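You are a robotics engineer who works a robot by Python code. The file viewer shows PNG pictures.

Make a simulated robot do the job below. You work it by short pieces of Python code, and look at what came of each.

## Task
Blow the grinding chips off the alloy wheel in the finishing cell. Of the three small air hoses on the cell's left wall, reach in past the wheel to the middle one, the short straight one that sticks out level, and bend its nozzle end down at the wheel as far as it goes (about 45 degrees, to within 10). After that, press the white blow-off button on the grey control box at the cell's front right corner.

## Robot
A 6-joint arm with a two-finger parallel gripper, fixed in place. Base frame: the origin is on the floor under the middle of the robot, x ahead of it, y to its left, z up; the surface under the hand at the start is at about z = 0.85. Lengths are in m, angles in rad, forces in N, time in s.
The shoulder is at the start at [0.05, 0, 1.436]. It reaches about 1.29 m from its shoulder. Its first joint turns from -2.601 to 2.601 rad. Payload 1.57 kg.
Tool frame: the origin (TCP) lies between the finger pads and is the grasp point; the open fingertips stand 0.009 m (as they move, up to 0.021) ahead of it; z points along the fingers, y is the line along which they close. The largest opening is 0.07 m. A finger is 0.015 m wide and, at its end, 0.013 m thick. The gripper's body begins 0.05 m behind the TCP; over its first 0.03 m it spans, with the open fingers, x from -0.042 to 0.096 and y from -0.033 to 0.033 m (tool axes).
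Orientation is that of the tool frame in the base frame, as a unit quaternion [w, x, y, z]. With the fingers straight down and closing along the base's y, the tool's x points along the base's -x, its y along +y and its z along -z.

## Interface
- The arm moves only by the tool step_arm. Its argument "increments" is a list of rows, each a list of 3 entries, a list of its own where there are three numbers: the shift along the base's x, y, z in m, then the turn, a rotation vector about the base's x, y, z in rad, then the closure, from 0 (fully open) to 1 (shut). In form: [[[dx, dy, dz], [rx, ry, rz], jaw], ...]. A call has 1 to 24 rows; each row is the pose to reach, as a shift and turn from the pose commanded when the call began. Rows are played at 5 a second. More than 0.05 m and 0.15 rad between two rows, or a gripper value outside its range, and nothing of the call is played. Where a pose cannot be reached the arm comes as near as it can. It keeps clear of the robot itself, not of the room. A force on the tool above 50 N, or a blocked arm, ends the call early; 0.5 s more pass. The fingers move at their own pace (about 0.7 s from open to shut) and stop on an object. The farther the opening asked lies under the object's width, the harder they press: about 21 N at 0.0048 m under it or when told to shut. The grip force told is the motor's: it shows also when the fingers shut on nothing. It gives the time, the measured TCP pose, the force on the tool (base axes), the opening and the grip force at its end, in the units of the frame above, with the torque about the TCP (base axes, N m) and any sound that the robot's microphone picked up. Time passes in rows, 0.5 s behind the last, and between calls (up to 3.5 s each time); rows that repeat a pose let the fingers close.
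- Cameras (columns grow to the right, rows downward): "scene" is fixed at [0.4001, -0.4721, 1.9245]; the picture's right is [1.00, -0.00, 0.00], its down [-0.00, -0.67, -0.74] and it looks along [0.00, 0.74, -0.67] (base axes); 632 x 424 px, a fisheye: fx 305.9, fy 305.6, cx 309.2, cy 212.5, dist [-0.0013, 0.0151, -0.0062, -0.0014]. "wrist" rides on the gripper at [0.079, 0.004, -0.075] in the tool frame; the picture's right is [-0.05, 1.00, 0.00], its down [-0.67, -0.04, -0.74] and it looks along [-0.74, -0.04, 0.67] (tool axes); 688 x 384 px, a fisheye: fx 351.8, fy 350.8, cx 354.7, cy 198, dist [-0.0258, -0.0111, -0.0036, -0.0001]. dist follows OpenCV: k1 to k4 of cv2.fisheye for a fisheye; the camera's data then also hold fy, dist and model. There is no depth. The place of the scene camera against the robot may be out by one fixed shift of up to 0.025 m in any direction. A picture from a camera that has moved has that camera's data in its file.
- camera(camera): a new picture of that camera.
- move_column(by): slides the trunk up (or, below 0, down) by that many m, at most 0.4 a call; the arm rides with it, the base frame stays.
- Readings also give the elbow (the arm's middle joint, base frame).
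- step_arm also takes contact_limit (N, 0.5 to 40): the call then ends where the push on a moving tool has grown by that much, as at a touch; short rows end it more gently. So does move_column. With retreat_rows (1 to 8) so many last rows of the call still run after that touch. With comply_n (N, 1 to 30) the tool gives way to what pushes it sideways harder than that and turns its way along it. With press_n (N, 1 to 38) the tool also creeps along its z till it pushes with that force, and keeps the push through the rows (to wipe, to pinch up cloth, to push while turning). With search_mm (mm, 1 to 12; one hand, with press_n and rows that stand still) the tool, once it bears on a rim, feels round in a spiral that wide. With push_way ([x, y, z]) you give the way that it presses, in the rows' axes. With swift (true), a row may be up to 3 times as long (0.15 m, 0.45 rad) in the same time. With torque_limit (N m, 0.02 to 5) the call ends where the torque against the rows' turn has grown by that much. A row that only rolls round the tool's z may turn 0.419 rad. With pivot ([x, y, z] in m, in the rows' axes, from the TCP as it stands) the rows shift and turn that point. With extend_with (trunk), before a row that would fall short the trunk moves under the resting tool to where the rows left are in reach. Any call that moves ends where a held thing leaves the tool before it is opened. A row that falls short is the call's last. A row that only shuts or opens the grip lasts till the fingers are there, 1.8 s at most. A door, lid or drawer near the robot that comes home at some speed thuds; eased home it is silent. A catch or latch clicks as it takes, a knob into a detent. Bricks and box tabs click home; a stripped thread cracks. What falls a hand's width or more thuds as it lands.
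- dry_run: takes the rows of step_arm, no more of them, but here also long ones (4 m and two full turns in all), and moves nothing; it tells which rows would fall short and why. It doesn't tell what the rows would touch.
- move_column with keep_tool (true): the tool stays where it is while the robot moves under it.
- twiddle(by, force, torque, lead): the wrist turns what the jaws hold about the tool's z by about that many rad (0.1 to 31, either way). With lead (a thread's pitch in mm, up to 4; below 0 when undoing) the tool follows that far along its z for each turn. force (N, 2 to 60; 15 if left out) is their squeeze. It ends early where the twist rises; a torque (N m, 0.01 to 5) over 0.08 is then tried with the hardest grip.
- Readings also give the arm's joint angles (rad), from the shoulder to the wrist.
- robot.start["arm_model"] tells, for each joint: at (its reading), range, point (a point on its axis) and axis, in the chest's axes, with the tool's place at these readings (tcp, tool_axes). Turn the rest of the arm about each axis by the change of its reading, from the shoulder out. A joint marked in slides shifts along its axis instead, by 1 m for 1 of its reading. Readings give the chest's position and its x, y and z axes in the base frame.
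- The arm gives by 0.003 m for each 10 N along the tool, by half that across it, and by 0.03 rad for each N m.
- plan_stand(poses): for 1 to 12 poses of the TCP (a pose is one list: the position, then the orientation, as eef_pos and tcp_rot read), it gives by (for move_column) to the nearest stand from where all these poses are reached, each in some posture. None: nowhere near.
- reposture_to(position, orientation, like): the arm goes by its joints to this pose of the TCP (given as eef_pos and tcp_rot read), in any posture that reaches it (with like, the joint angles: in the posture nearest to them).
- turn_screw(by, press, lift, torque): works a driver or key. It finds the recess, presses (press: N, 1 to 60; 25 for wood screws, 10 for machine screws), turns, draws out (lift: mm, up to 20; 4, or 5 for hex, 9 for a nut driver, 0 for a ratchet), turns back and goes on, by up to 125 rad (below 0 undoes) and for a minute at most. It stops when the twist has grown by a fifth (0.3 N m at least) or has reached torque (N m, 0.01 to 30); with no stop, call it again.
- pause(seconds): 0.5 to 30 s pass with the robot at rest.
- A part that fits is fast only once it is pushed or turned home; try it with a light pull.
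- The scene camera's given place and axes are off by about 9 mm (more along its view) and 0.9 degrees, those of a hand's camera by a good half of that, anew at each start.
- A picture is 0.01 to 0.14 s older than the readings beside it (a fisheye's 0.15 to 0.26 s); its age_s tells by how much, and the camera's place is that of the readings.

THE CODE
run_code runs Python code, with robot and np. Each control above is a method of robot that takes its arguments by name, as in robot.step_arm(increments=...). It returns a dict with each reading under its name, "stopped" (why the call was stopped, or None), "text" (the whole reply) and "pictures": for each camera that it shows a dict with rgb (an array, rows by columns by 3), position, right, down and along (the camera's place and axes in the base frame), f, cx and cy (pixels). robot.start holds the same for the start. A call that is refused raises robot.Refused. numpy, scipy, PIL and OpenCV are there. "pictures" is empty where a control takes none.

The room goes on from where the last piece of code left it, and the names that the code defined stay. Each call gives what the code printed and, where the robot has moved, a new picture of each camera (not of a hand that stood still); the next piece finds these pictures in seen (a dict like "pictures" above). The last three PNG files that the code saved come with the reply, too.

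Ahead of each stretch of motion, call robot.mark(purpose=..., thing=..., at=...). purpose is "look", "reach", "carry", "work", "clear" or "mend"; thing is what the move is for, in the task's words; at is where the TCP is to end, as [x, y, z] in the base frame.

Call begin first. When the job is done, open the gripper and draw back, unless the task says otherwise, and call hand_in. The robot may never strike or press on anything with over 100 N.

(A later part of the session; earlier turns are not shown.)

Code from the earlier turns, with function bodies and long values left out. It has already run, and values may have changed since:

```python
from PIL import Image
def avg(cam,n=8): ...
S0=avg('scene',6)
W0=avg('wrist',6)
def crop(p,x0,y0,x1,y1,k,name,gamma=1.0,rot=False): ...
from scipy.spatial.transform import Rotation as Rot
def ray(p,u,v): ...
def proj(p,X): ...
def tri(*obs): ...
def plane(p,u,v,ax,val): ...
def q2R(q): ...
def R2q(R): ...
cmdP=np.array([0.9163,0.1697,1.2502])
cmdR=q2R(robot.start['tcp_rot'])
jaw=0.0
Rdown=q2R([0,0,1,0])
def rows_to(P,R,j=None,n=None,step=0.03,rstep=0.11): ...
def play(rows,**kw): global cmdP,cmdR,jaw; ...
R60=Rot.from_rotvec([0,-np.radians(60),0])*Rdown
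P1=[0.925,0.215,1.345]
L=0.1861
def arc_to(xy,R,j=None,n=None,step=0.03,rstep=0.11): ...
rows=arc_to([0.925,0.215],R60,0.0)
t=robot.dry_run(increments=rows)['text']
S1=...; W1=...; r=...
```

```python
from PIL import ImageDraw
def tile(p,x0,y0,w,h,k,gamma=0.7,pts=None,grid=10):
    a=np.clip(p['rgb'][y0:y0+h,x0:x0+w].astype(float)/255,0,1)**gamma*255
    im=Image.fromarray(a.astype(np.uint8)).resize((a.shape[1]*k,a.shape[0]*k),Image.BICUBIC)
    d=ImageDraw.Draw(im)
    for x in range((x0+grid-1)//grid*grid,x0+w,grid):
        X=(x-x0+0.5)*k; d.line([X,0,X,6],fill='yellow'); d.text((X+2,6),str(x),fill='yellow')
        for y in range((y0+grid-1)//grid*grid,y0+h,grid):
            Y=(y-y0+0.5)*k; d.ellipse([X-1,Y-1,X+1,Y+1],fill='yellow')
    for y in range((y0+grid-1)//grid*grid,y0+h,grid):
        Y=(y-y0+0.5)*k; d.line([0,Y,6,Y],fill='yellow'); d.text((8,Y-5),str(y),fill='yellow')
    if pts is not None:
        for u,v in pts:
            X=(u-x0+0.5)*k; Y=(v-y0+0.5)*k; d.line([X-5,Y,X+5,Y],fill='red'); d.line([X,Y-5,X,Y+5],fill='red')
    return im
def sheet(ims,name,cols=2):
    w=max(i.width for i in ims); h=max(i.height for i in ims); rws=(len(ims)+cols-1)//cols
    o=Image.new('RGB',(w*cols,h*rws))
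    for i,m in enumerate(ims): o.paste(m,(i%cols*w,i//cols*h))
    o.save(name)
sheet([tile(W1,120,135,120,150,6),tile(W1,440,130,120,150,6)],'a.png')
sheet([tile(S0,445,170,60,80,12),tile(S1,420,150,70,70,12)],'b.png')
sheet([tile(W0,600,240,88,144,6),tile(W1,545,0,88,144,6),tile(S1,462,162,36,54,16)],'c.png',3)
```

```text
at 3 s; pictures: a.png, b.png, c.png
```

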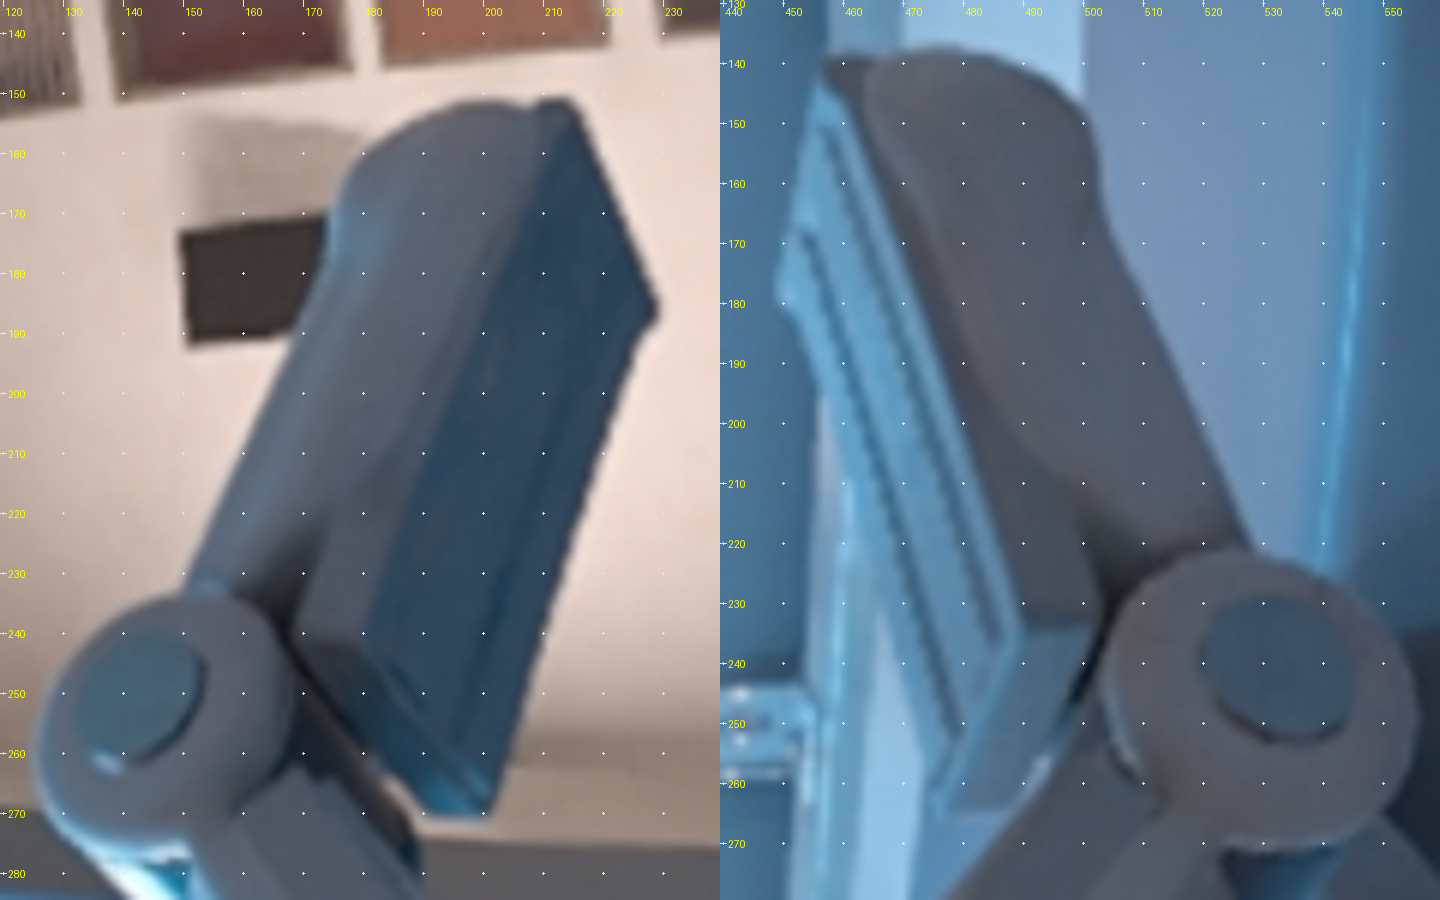

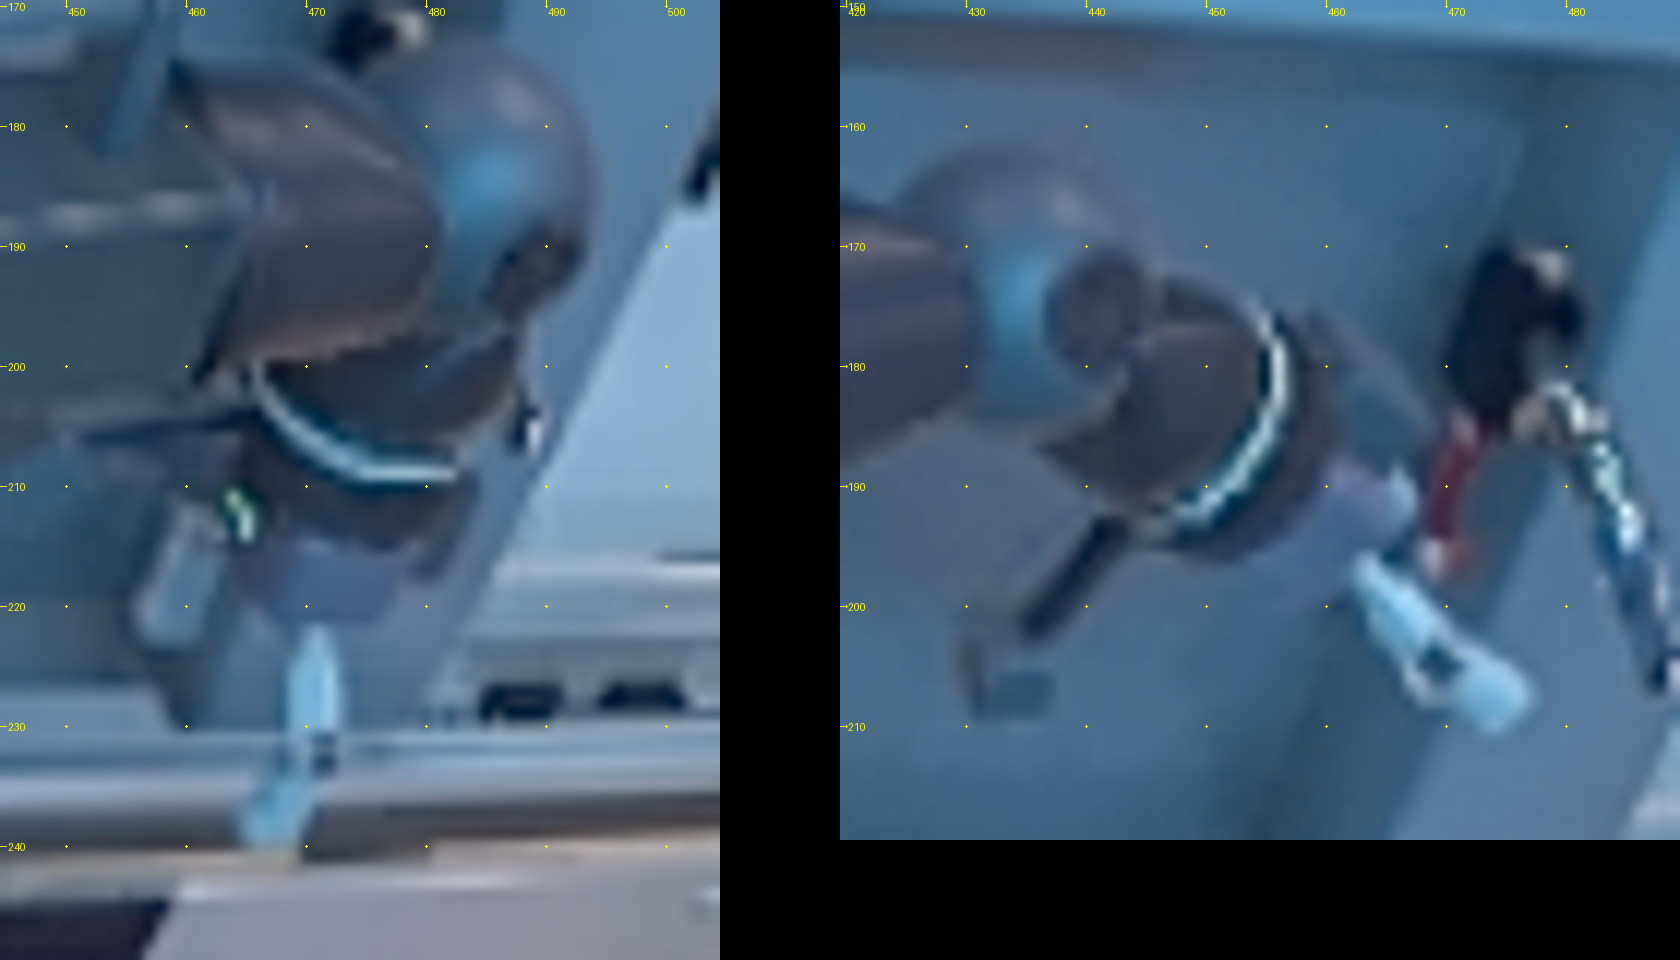

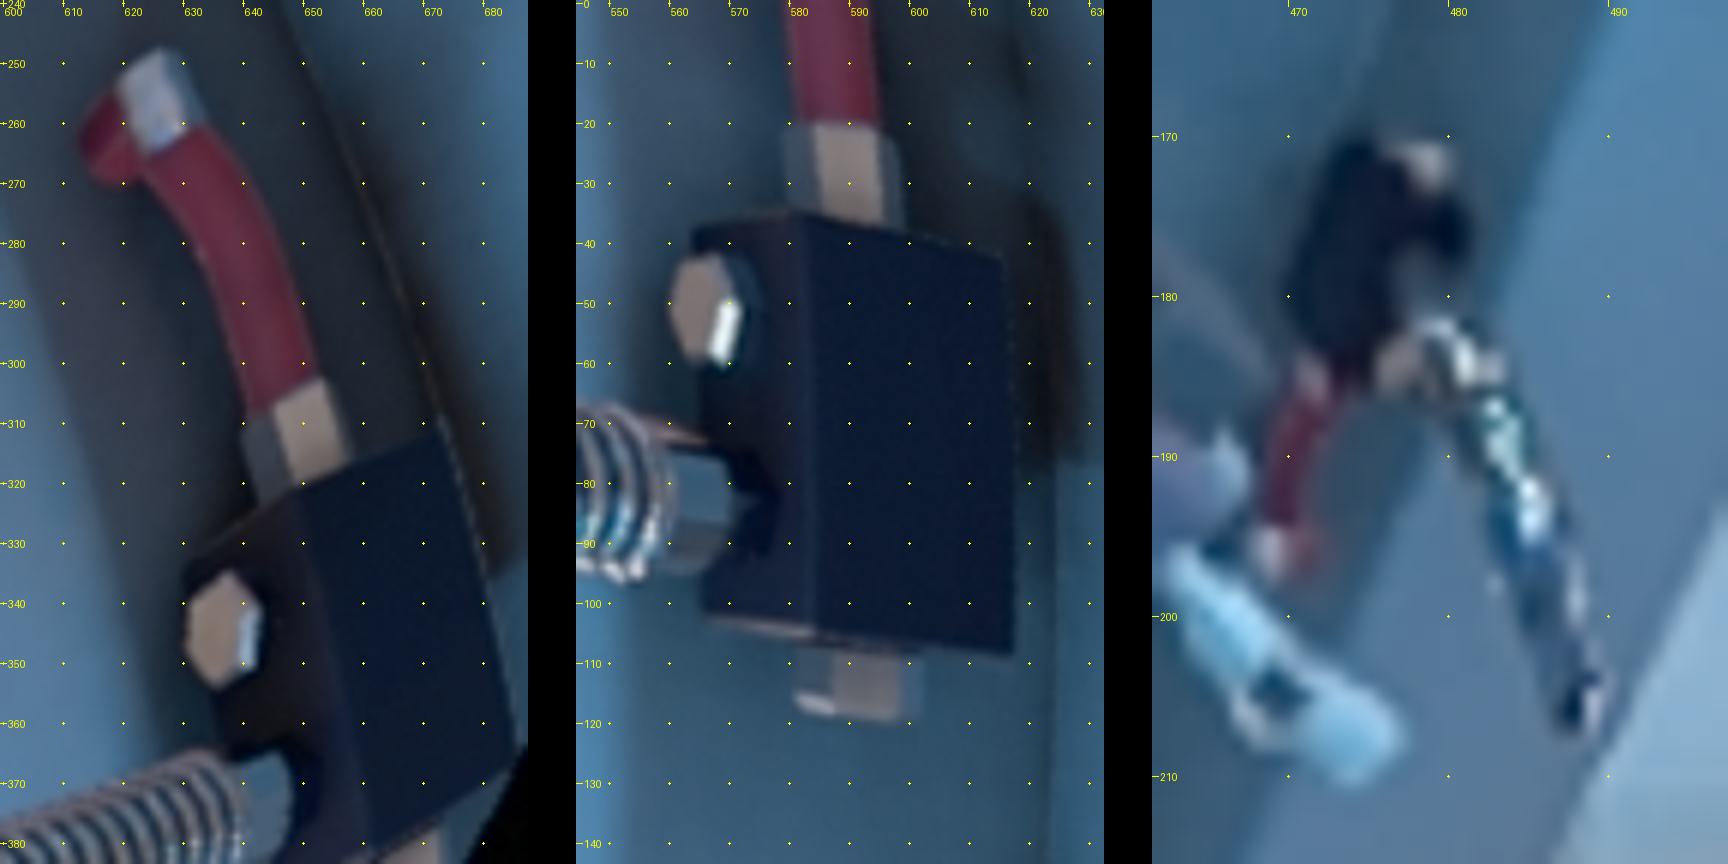

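```python
from scipy.optimize import least_squares
views={'W0':(W0,np.array(robot.start['eef_pos']),q2R(robot.start['tcp_rot'])),'W1':(W1,np.array(r['eef_pos']),q2R(r['tcp_rot']))}
def adj(p,dp,rv):
    q=dict(p); R=Rot.from_rotvec(rv); q['position']=p['position']+dp
    for k in ('right','down','along'): q[k]=R.apply(p[k])
    return q
LM={'bolt':[('W0',635.3,344.5),('W1',564.8,50.7),('S',476.8,184.3)],
'c1':[('W0',648,321),('W1',581.5,34.3)],'c2':[('W0',672.5,311),('W1',615.5,42.7)],'c3':[('W0',630,333.5),('W1',564,37.5)],
'c4':[('W0',661,381),('W1',584,105.5)],'c5':[('W0',685.5,366),('W1',617.3,108.8),('S',473,170.3)],
'h1':[('W0',645,306.5),('W1',584,20)],'h2':[('W0',653,302.5),('W1',594.5,20.3)],
'red':[('W0',625,256),('S',469,195.8)],'topbolt':[('W1',591.5,116),('S',478,171.3)],
'tip':[('W1',329.5,81.5),('S',488.6,207)],'blue':[('W1',433,75.5),('S',484.3,196)],
'root':[('W0',645,374.5),('W1',567,83),('S',478.2,178.5)],
'tc':[('S',504.7,269.2),('W0',410,197.5)],'tch':[('S',502.7,273),('W0',400,190)],
'fartip':[('W1',200,65),('S',517,235)],'farbend':[('W1',335,127),('S',524,200)]}
FP={'nt':((214.5,151),(456,140),[0.0075,0.035,0.009],[0.0007,0.0005,0.001]),'ft':((229.3,186),(448.7,178.5),[-0.0075,0.035,0.009],[0.0007,0.0005,0.001]),
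'nr':((179,242.5),(489.5,234),[0.0075,0.035,-0.025],[0.0007,0.001,0.02]),'fr':((200.5,271),(475,264.5),[-0.0075,0.035,-0.025],[0.0007,0.001,0.02]),
'disc':((142.7,250.5),(532.3,240.5),[0.009,0.05,-0.03],[0.003,0.02,0.02])}
SR=[('W0',[0,0,-L],(483.3,185.3)),('W1',[0,0,-L],(434.5,173)),('W0',[0,-0.044,0.002],(467,238)),('W1',[0,-0.044,0.002],(474,207.7))]
def BA(verbose=True):
    vk=list(views); lk=list(LM); fk=list(FP)
    raw={k:v[0] for k,v in views.items()}; raw['S']=S0
    x0=np.concatenate([np.zeros(12+6*len(vk))]+[tri(*[(raw[c],u,v) for c,u,v in LM[k]])[0] for k in lk]+[FP[k][2] for k in fk])
    def cams(x):
        C={'S':adj(S0,x[0:3],x[3:6])}
        for i,k in enumerate(vk):
            p,P,R=views[k]; e=x[12+6*i:18+6*i]
            C[k]=adj(p,R.apply(x[6:9])+e[:3],R.apply(x[9:12])+e[3:])
        return C
    o=12+6*len(vk)
    def res(x):
        C=cams(x); out=[x[0:3]/0.012,x[3:6]/0.011,x[6:9]/0.004,x[9:12]/0.007]
        for i in range(len(vk)): out+= [x[12+6*i:15+6*i]/0.0007,x[15+6*i:18+6*i]/0.002]
        for i,k in enumerate(lk):
            X=x[o+3*i:o+3*i+3]
            for c,u,v in LM[k]: out.append((proj(C[c],X)[0]-[u,v])/0.8)
        o2=o+3*len(lk); p,P,R=views['W1']; cw=adj(p,R.apply(x[6:9]),R.apply(x[9:12]))
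        for i,k in enumerate(fk):
            X=x[o2+3*i:o2+3*i+3]; a,b,m,s=FP[k]
            out+=[(X-m)/s,(proj(cw,P+R.apply(X*[1,-1,1]))[0]-a)/1.5,(proj(cw,P+R.apply(X))[0]-b)/1.5]
        for k,X,uv in SR:
            p,P,R=views[k]; out.append((proj(C['S'],P+R.apply(X))[0]-uv)/1.0)
        return np.concatenate(out)
    s=least_squares(res,x0,loss='soft_l1',x_scale=0.01)
    sd=np.sqrt(np.diag(np.linalg.inv(s.jac.T@s.jac)))
    pts={k:s.x[o+3*i:o+3*i+3] for i,k in enumerate(lk)}; C=cams(s.x)
    if verbose:
        print('cost',s.cost,len(s.fun),len(s.x)); print(s.x[:12])
        for i,k in enumerate(lk): print(k,pts[k],sd[o+3*i:o+3*i+3],[np.round(proj(C[c],pts[k])[0]-[u,v],1).tolist() for c,u,v in LM[k]])
        print(s.x[o+3*len(lk):].reshape(-1,3))
    return s.x[:12],C,pts
cal,C,pts=BA()
```

```text
cost 14.10268125253878 141 90
[-0.0057 -0.0026 -0.0029 -0.0113 -0.0068 -0.0022 -0.0092  0.0047  0.0079
 -0.0067  0.0025 -0.0054]
bolt [1.0484 0.3675 1.2842] [0.0051 0.004  0.0016] [[0.1, 0.3], [0.1, -0.3], [0.1, 0.1]]
c1 [1.0335 0.3733 1.2729] [0.0058 0.005  0.0018] [[-0.1, -0.1], [-0.0, 0.1]]
c2 [1.0356 0.409  1.2725] [0.0066 0.0068 0.002 ] [[-0.1, -0.1], [-0.0, 0.1]]
c3 [1.0582 0.3738 1.2725] [0.0067 0.0052 0.0019] [[0.2, 0.5], [0.0, -0.5]]
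c4 [1.0375 0.3768 1.3219] [0.0059 0.0051 0.0013] [[0.2, 0.4], [0.0, -0.4]]
c5 [1.0361 0.4096 1.3217] [0.0048 0.0051 0.0013] [[0.1, -0.2], [-0.2, 0.1], [0.0, -0.3]]
h1 [1.0402 0.3819 1.2597] [0.0063 0.0055 0.0022] [[0.2, 0.4], [0.0, -0.4]]
h2 [1.0386 0.3911 1.2587] [0.0064 0.0059 0.0022] [[-0.1, -0.2], [-0.0, 0.2]]
red [1.0508 0.3912 1.2075] [0.0108 0.0112 0.006 ] [[-0.0, 0.0], [-0.1, -0.1]]
topbolt [1.0475 0.392  1.3297] [0.0057 0.0047 0.0015] [[-0.0, -0.0], [-0.1, -0.1]]
tip [1.0129 0.2087 1.3115] [0.004  0.001  0.0012] [[-0.0, -0.0], [0.0, -0.3]]
blue [1.0225 0.2641 1.3093] [0.0047 0.0015 0.0012] [[0.1, 0.1], [0.1, 0.7]]
root [1.044  0.3658 1.309 ] [0.0055 0.0042 0.0017] [[-0.9, -1.0], [0.2, 1.8], [-0.0, 1.1]]
tc [1.3697 0.2665 0.8493] [0.0153 0.0053 0.0144] [[0.2, -0.1], [-0.0, -0.1]]
tch [1.347  0.2452 0.8489] [0.0142 0.0047 0.014 ] [[0.2, -0.1], [-0.0, -0.1]]
fartip [1.0942 0.0979 1.2848] [0.004  0.0022 0.0018] [[0.0, 0.0], [-0.1, 0.1]]
farbend [1.1512 0.1995 1.3505] [0.0049 0.0016 0.002 ] [[0.1, 0.1], [0.0, 0.6]]
[[ 0.0075  0.0351  0.0087]
 [-0.0077  0.035   0.0086]
 [ 0.0076  0.0358 -0.0245]
 [-0.0073  0.0362 -0.0234]
 [ 0.0081  0.0456 -0.0275]]
at 3 s; pictures: none, as the robot has not moved
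```

```python
sheet([tile(S0,292,140,56,115,9,0.7),tile(S1,292,140,56,115,9,0.7),tile(S1,480,140,56,115,9,0.7)],'a.png',3)
CS=C['S']
for n,(u,v) in dict(near=(323,170),neartip=(317,246),frontpost=(332,160),panelL=(332,146),panelR=(518,157),postR=(513,157),postL=(492,156)).items():
    print(n,[plane(CS,u,v,1,y) for y in (0.1,0.15,0.2,0.25,0.3,0.33,0.37)])
print('post edge W1',[plane(C['W1'],u,v,0,1.06) for u,v in ((548,20),(548,120),(542,190))])
print('post bottom',tri((CS,460.3,230),(C['W0'],531,129)))
crop(S1,100,120,480,300,4,'b.png',0.6)
```

```text
near [array([0.4313, 0.1   , 1.5179]), array([0.4345, 0.15  , 1.4828]), array([0.4378, 0.2   , 1.4476]), array([0.441 , 0.25  , 1.4125]), array([0.4442, 0.3   , 1.3774]), array([0.4461, 0.33  , 1.3563]), array([0.4487, 0.37  , 1.3282])]
neartip [array([0.424 , 0.1   , 1.2523]), array([0.4266, 0.15  , 1.194 ]), array([0.4291, 0.2   , 1.1358]), array([0.4317, 0.25  , 1.0775]), array([0.4343, 0.3   , 1.0193]), array([0.4358, 0.33  , 0.9844]), array([0.4379, 0.37  , 0.9378])]
frontpost [array([0.4506, 0.1   , 1.5456]), array([0.4555, 0.15  , 1.5129]), array([0.4604, 0.2   , 1.4802]), array([0.4652, 0.25  , 1.4475]), array([0.4701, 0.3   , 1.4148]), array([0.4731, 0.33  , 1.3951]), array([0.477, 0.37 , 1.369])]
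panelL [array([0.4487, 0.1   , 1.5822]), array([0.4535, 0.15  , 1.5527]), array([0.4582, 0.2   , 1.5232]), array([0.4629, 0.25  , 1.4937]), array([0.4677, 0.3   , 1.4641]), array([0.4705, 0.33  , 1.4464]), array([0.4743, 0.37  , 1.4228])]
panelR [array([0.9384, 0.1   , 1.5821]), array([0.9857, 0.15  , 1.5526]), array([1.0331, 0.2   , 1.5231]), array([1.0804, 0.25  , 1.4935]), array([1.1277, 0.3   , 1.464 ]), array([1.1561, 0.33  , 1.4463]), array([1.194 , 0.37  , 1.4227])]
postR [array([0.9214, 0.1   , 1.5806]), array([0.9673, 0.15  , 1.5509]), array([1.0132, 0.2   , 1.5212]), array([1.059 , 0.25  , 1.4916]), array([1.1049, 0.3   , 1.4619]), array([1.1324, 0.33  , 1.4441]), array([1.1691, 0.37  , 1.4204])]
postL [array([0.8528, 0.1   , 1.5776]), array([0.8927, 0.15  , 1.5477]), array([0.9325, 0.2   , 1.5178]), array([0.9724, 0.25  , 1.4878]), array([1.0123, 0.3   , 1.4579]), array([1.0362, 0.33  , 1.4399]), array([1.0681, 0.37  , 1.416 ])]
post edge W1 [array([1.06  , 0.3613, 1.261 ]), array([1.06  , 0.3591, 1.3359]), array([1.06  , 0.3582, 1.3888])]
post bottom (array([1.0591, 0.3607, 1.0368]), [0.0023, 0.0023])
at 3 s; pictures: a.png, b.png
```

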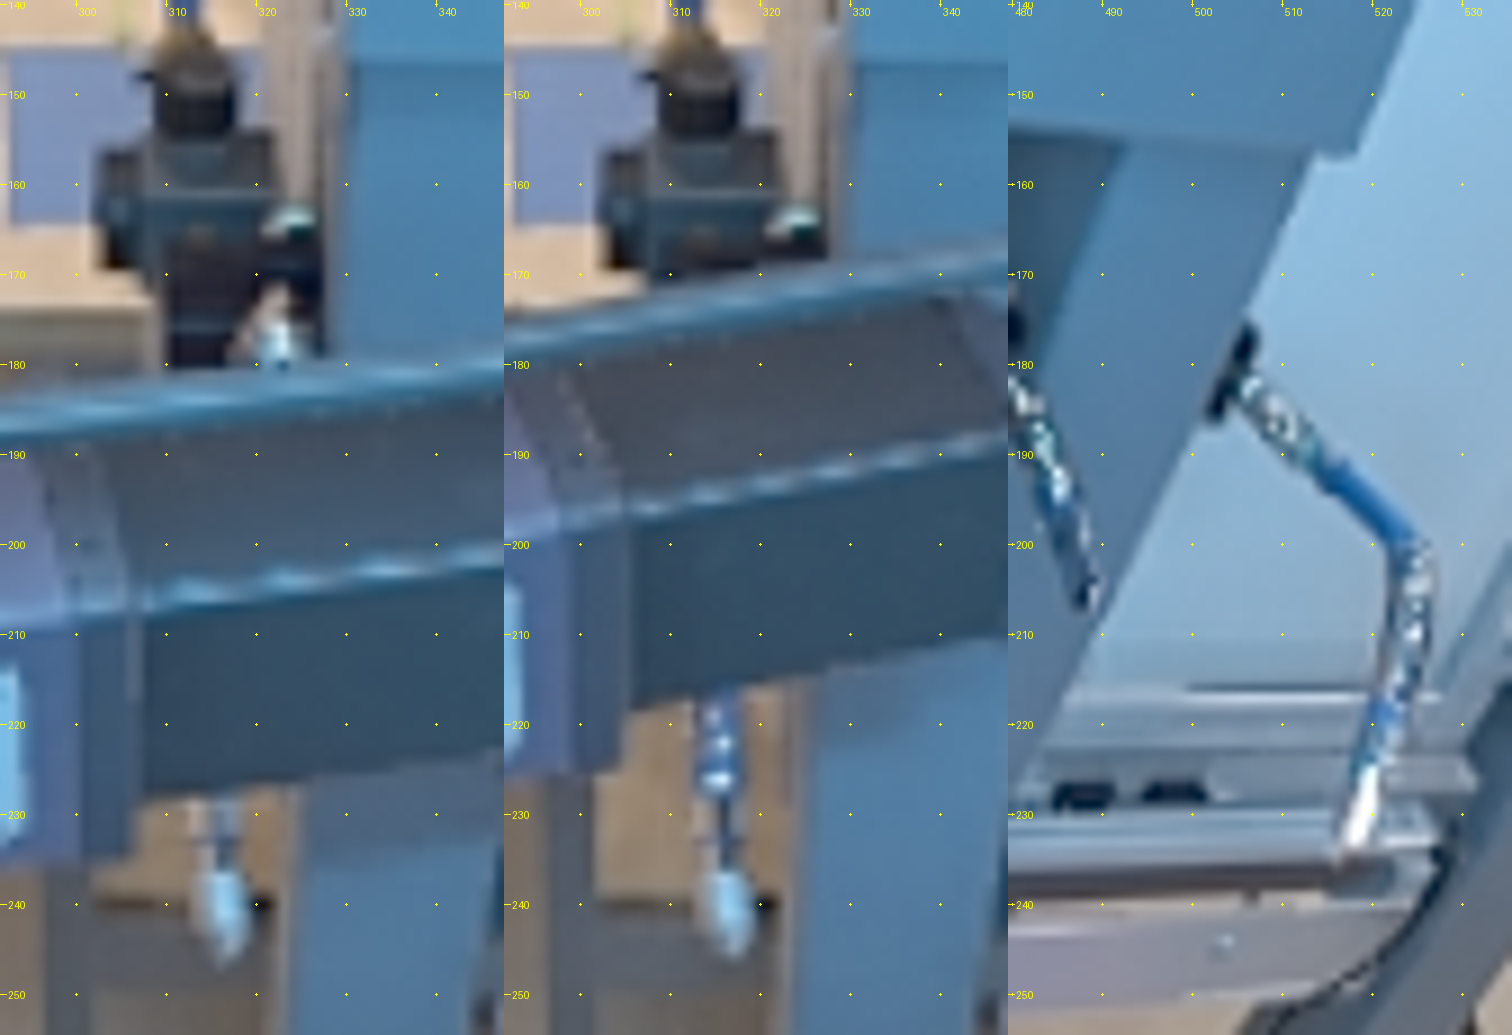

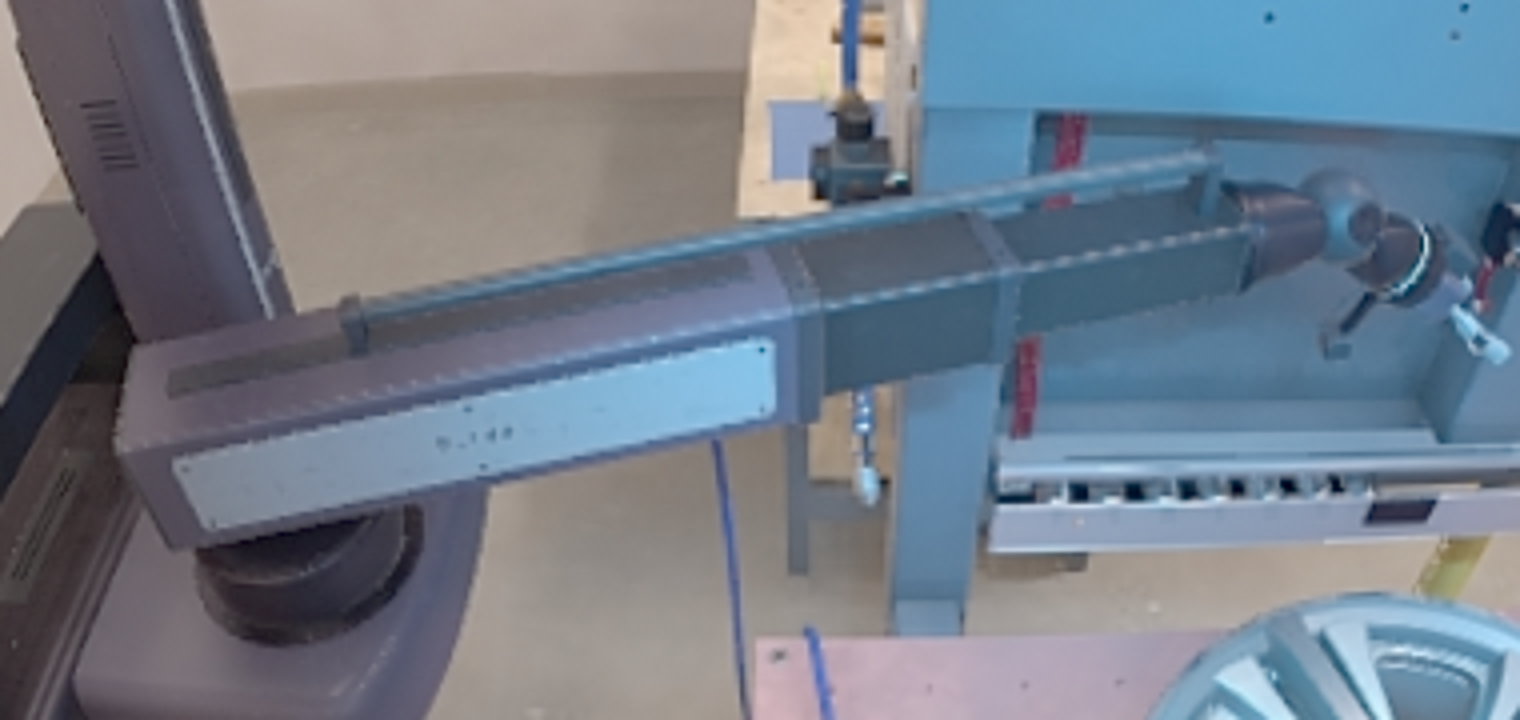

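```python
def RAT(az,tilt): return Rot.from_rotvec([0,0,np.radians(az)])*Rot.from_rotvec([0,-np.radians(tilt),0])*Rdown
def rows_from(poses):
    # poses: (xy of TCP, R, jaw); height follows from the tilt
    z0=cmdR.apply([0,0,1])[2]
    return [[[float(xy[0]-cmdP[0]),float(xy[1]-cmdP[1]),float(L*(R.apply([0,0,1])[2]-z0))],[float(x) for x in (R*cmdR.inv()).as_rotvec()],float(j)] for xy,R,j in poses]
def ease(n): 
    t=np.arange(1,n+1)/n; return 0.5*t+0.5*(3*t**2-2*t**3)
root=pts['root']; tip=pts['tip']; hd=(tip-root)/np.linalg.norm(tip-root); print(hd,np.linalg.norm(tip-root))
AZ=np.degrees(np.arctan2(-hd[1],-hd[0])); print(AZ)
cpt=tip-hd*0.024
R2=RAT(AZ,71); P2=cpt-R2.apply([0.0075,0,0.021]); print(P2)
poses=[(cmdP[:2]+(P2[:2]-cmdP[:2])*s,RAT(AZ*s,60+11*s),min(1,s*2)) for s in ease(13)]
rows=rows_from(poses); t=robot.dry_run(increments=rows)['text']; print(t)
if 'every row' in t:
    robot.mark(purpose='reach',thing='nozzle end of the middle air hose',at=list(cmdP+rows[-1][0]))
    r=play(rows)
    S2=avg('scene',4); W2=avg('wrist',4)
    views['W2']=(W2,np.array(r['eef_pos']),q2R(r['tcp_rot']))
    crop(W2,0,0,688,384,2,'w.png',0.8,True)
    crop(S2,430,150,550,260,9,'a.png',0.7)
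```

```text
[-0.1941 -0.9809  0.015 ] 0.16016776520751475
78.80484468547473
[1.0141 0.2152 1.325 ]
every row is in reach
clock: 5.9
eef_pos: [1.0135, 0.2149, 1.3748]
tcp_rot: [0.448, -0.517, 0.628, 0.37]
contact_force: [0.2, 0.5, 0.4]
wrist_torque: [0.01, -0.03, 0.01]
width: 0.0001
gripper_force: 17.4
joint angles: [-0.045, 0.0, 0.201, 0.25, 1.232, -1.346, -1.491]
elbow: [0.8781, 0.0368, 1.4364]
joints allow a turn about the tool's z of: [4.363, -1.396]
trunk travel left (down, up): [-0.931, 0.039]
chest position: [0.0008, 0.0008, 1.4345]
chest axes: [[1.0, 0.0, 0.0], [0.0, 1.0, 0.0], [0.0, 0.0, 1.0]]
at 6 s; pictures: scene, wrist, w.png, a.png
```

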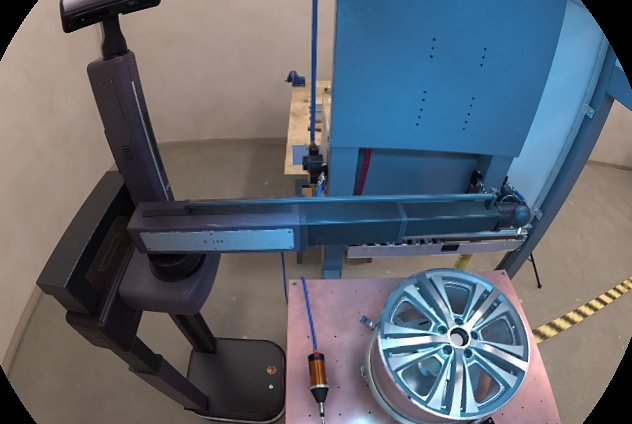

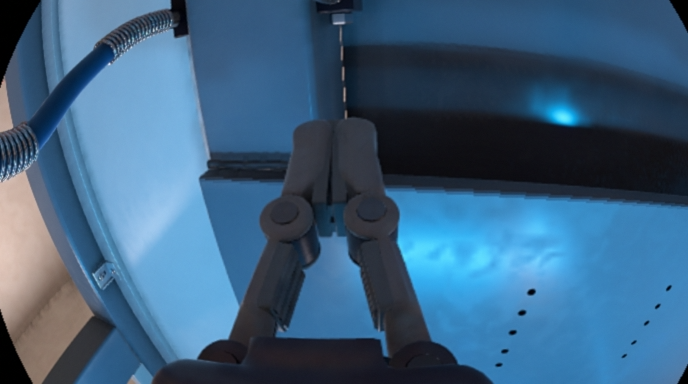

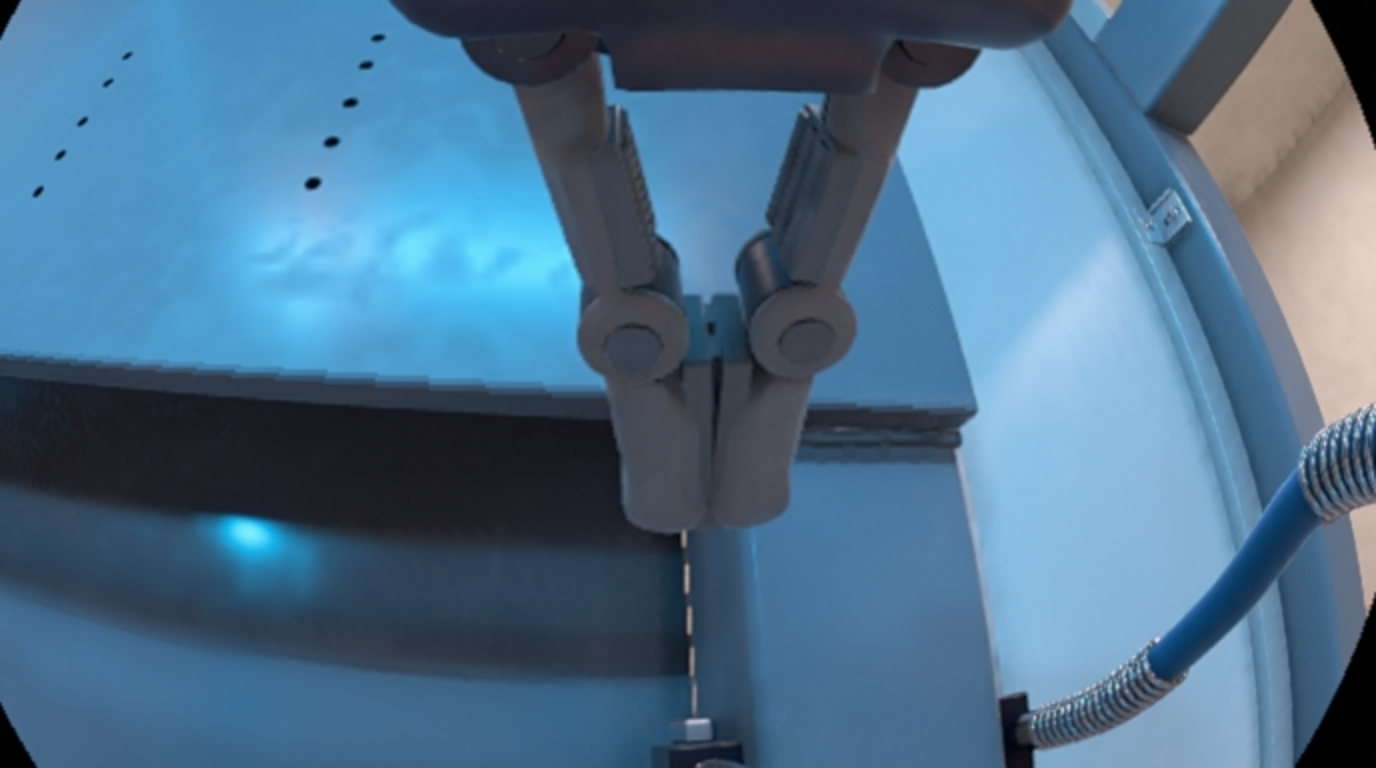

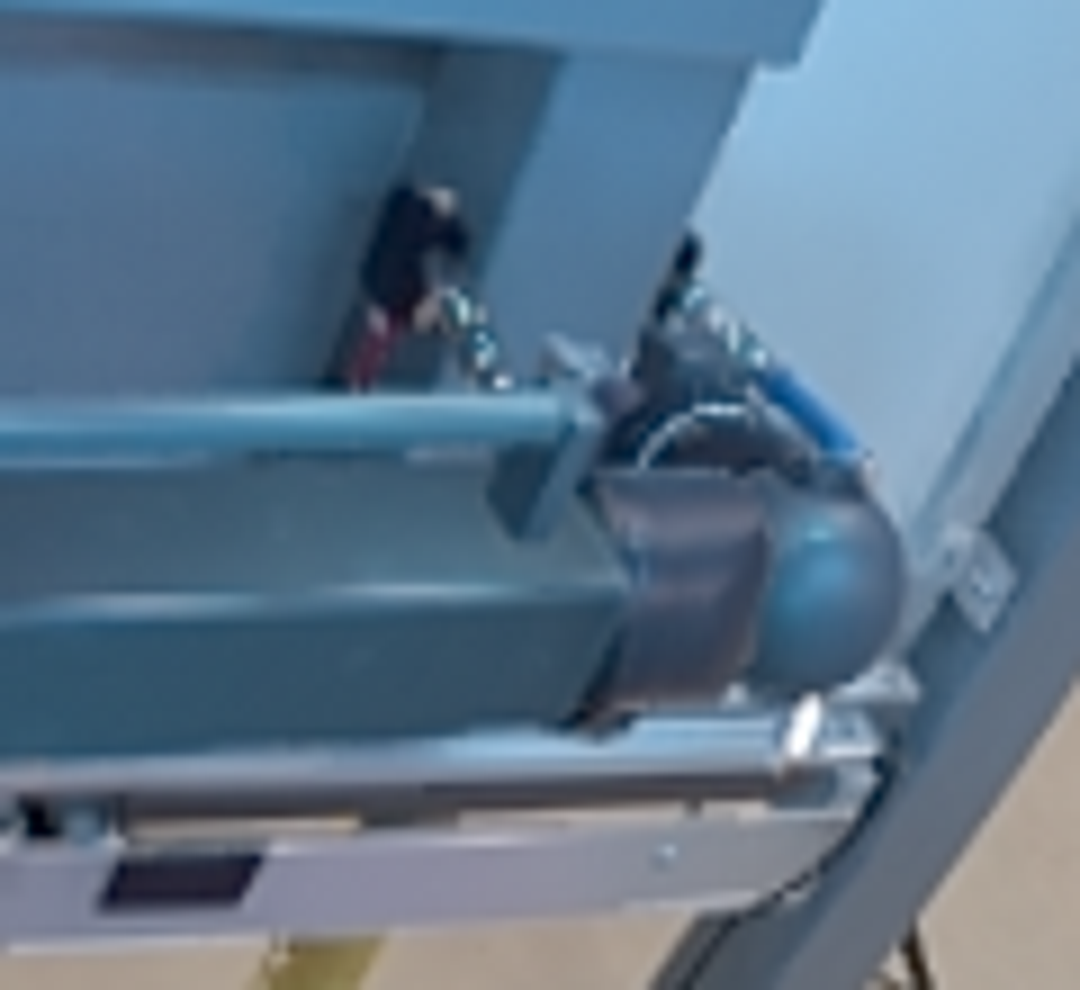

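```python
def column(by,**kw):
    global cmdP
    r=robot.move_column(by=by,**kw); print(r['text'])
    if r['stopped']: cmdP=np.array(r['eef_pos'])
    else: cmdP=cmdP+[0,0,by]
    return r
robot.mark(purpose='reach',thing='nozzle end of the middle air hose',at=list(cmdP+[0,0,-0.035]))
r=column(-0.035)
S3=avg('scene',4); W3=avg('wrist',4)
views['W3']=(W3,np.array(r['eef_pos']),q2R(r['tcp_rot']))
def wcal(W,r):
    R=q2R(r['tcp_rot']); return adj(W,R.apply(cal[6:9]),R.apply(cal[9:12]))
c3=wcal(W3,r)
pp=proj(c3,[pts[k] for k in ('tip','root','topbolt','bolt','c4')]); print(pp)
tile(W3,270,0,140,150,7,0.6,pp).save('a.png')
crop(W3,0,0,688,384,2,'w.png',0.8)
```

```text
clock: 6.9
eef_pos: [1.0121, 0.2153, 1.3399]
tcp_rot: [0.449, -0.516, 0.629, 0.37]
contact_force: [0.1, 0.2, 0.2]
wrist_torque: [-0.01, 0.0, -0.02]
width: 0.0001
gripper_force: 17.0
joint angles: [-0.045, 0.0, 0.201, 0.25, 1.232, -1.346, -1.491]
elbow: [0.878, 0.0388, 1.4025]
trunk travel left (down, up): [-0.896, 0.074]
chest position: [0.0003, 0.0001, 1.4002]
chest axes: [[1.0, 0.0, 0.0001], [0.0, 1.0, 0.0], [-0.0001, 0.0, 1.0]]
[[315.2281  84.654 ]
 [342.903   38.8658]
 [347.9998  63.463 ]
 [334.9282   4.1233]
 [356.6181  55.2717]]
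at 7 s; pictures: scene, wrist, a.png, w.png
```

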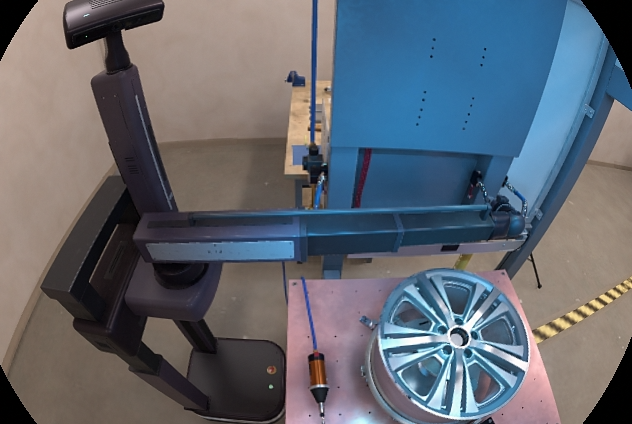

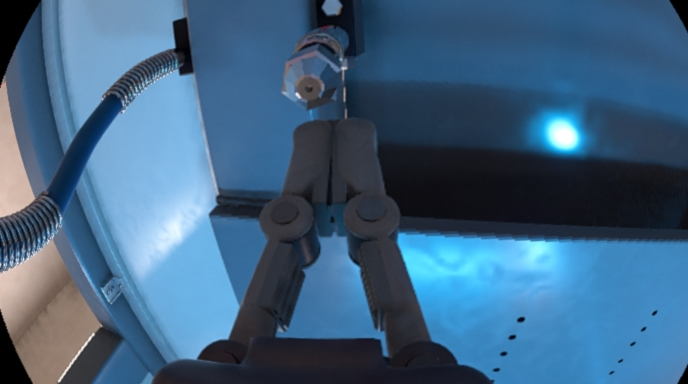

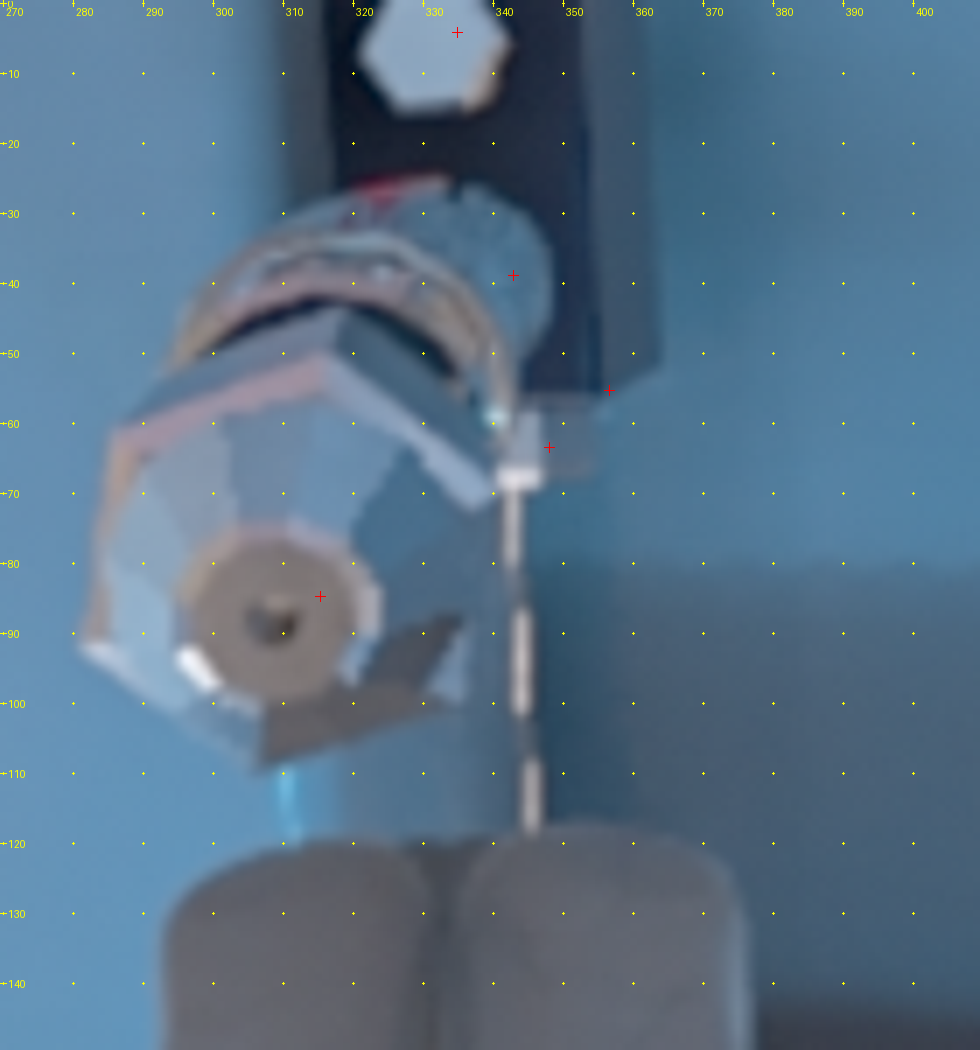

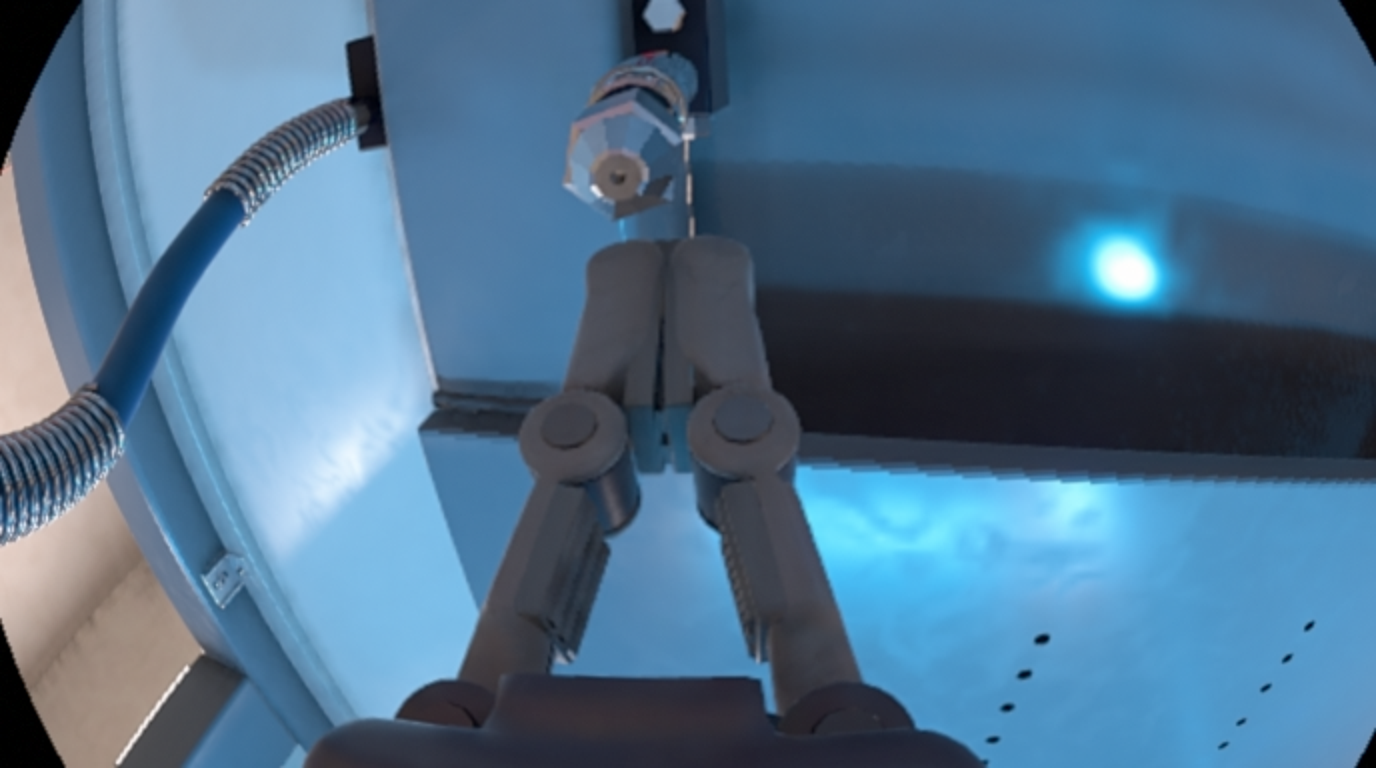

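```python
def dark(p,u,v,rad=4):
    g=p['rgb'].astype(float).mean(2); u0,v0=int(round(u)),int(round(v))
    a=g[v0-rad:v0+rad+1,u0-rad:u0+rad+1]; bg=np.percentile(a,80); w=np.clip(bg-a-0.3*(bg-a.min()),0,None)
    yy,xx=np.mgrid[-rad:rad+1,-rad:rad+1]
    return float(u0+(w*xx).sum()/w.sum()),float(v0+(w*yy).sum()/w.sum())
LM['tip'].append(('W3',308.5,88.2)); LM['bolt'].append(('W3',330.5,6.5)); LM['c4'].append(('W3',355,56))
LM['ph1']=[('W2',*dark(W2,531.5,292,7)),('W3',*dark(W3,521,319,7)),('S',*dark(S2,463.5,128.5,3))]
LM['ph2']=[('W2',*dark(W2,669,288,6)),('W3',*dark(W3,654.5,313,6)),('S',*dark(S2,417.3,124,3))]
LM['ph3']=[('W2',*dark(W2,504.5,351.5,7)),('W3',*dark(W3,496,373,7)),('S',*dark(S2,471,106.5,3))]
LM['pc']=[('W2',199.5,178),('W3',209,214),('S',518,157)]
cal,C,pts=BA()
sheet([tile(S3,292,150,56,70,12,0.7),tile(S3,470,160,70,80,10,0.7)],'a.png')
```

```text
cost 16.87229891174576 183 114
[-0.0065 -0.0033 -0.004  -0.01   -0.0079 -0.0026 -0.0089  0.0049  0.0077
 -0.0066  0.0012 -0.0037]
bolt [1.0518 0.3699 1.2845] [0.0014 0.0018 0.0011] [[-0.0, 0.7], [0.2, 0.0], [0.4, -0.1], [0.1, -0.7]]
c1 [1.0353 0.3747 1.273 ] [0.0048 0.0042 0.0015] [[-0.1, -0.1], [-0.0, 0.1]]
c2 [1.0376 0.4109 1.2726] [0.0056 0.0058 0.0017] [[-0.1, -0.1], [-0.0, 0.1]]
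c3 [1.0602 0.3752 1.2726] [0.0057 0.0044 0.0016] [[0.2, 0.5], [0.0, -0.5]]
c4 [1.0386 0.3777 1.3223] [0.0013 0.0018 0.0011] [[0.3, 0.2], [0.0, -0.6], [-0.0, 0.4]]
c5 [1.0371 0.4106 1.3223] [0.004  0.0043 0.0011] [[0.2, -0.2], [-0.3, 0.0], [0.1, -0.4]]
h1 [1.0422 0.3835 1.2597] [0.0053 0.0047 0.0018] [[0.2, 0.4], [0.0, -0.4]]
h2 [1.0407 0.3928 1.2586] [0.0054 0.005  0.0019] [[-0.1, -0.2], [-0.0, 0.2]]
red [1.0519 0.3916 1.2076] [0.01   0.0103 0.0055] [[-0.0, 0.0], [-0.1, -0.1]]
topbolt [1.048  0.3924 1.3302] [0.0051 0.0042 0.0012] [[-0.0, -0.0], [-0.1, -0.2]]
tip [1.0143 0.2086 1.3117] [0.0008 0.0009 0.0008] [[-0.0, -0.0], [0.3, -0.2], [0.0, -0.0]]
blue [1.023  0.2643 1.3096] [0.0044 0.0014 0.001 ] [[0.1, 0.1], [0.1, 0.7]]
root [1.0451 0.3666 1.3095] [0.0046 0.0036 0.0015] [[-0.8, -1.1], [0.2, 1.8], [0.0, 1.0]]
tc [1.3684 0.2654 0.8522] [0.0143 0.0051 0.0137] [[0.1, -0.1], [-0.0, -0.1]]
tch [1.3458 0.2442 0.8517] [0.0133 0.0045 0.0133] [[0.1, -0.1], [-0.0, -0.1]]
fartip [1.0944 0.0978 1.2849] [0.0037 0.0021 0.0014] [[0.0, 0.0], [-0.1, 0.2]]
farbend [1.1515 0.1993 1.351 ] [0.0044 0.0016 0.0015] [[0.1, 0.1], [0.0, 0.6]]
ph1 [0.892  0.3399 1.5291] [0.0017 0.0026 0.0027] [[0.0, -0.2], [-0.1, 0.3], [-0.2, -0.0]]
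ph2 [0.7277 0.3392 1.5304] [0.0031 0.0025 0.0025] [[-0.2, -0.2], [0.2, 0.2], [-0.0, -0.0]]
ph3 [0.8955 0.3392 1.6128] [0.0018 0.0027 0.0034] [[-0.3, 0.6], [0.3, -0.7], [0.1, 0.1]]
pc [1.1659 0.3415 1.44  ] [0.0031 0.0035 0.0023] [[0.2, 0.2], [-0.3, -0.1], [-0.3, 0.0]]
[[ 0.0075  0.0351  0.0086]
 [-0.0077  0.035   0.0085]
 [ 0.0076  0.0359 -0.0246]
 [-0.0072  0.0363 -0.0236]
 [ 0.0082  0.0458 -0.0276]]
at 7 s; pictures: a.png
```

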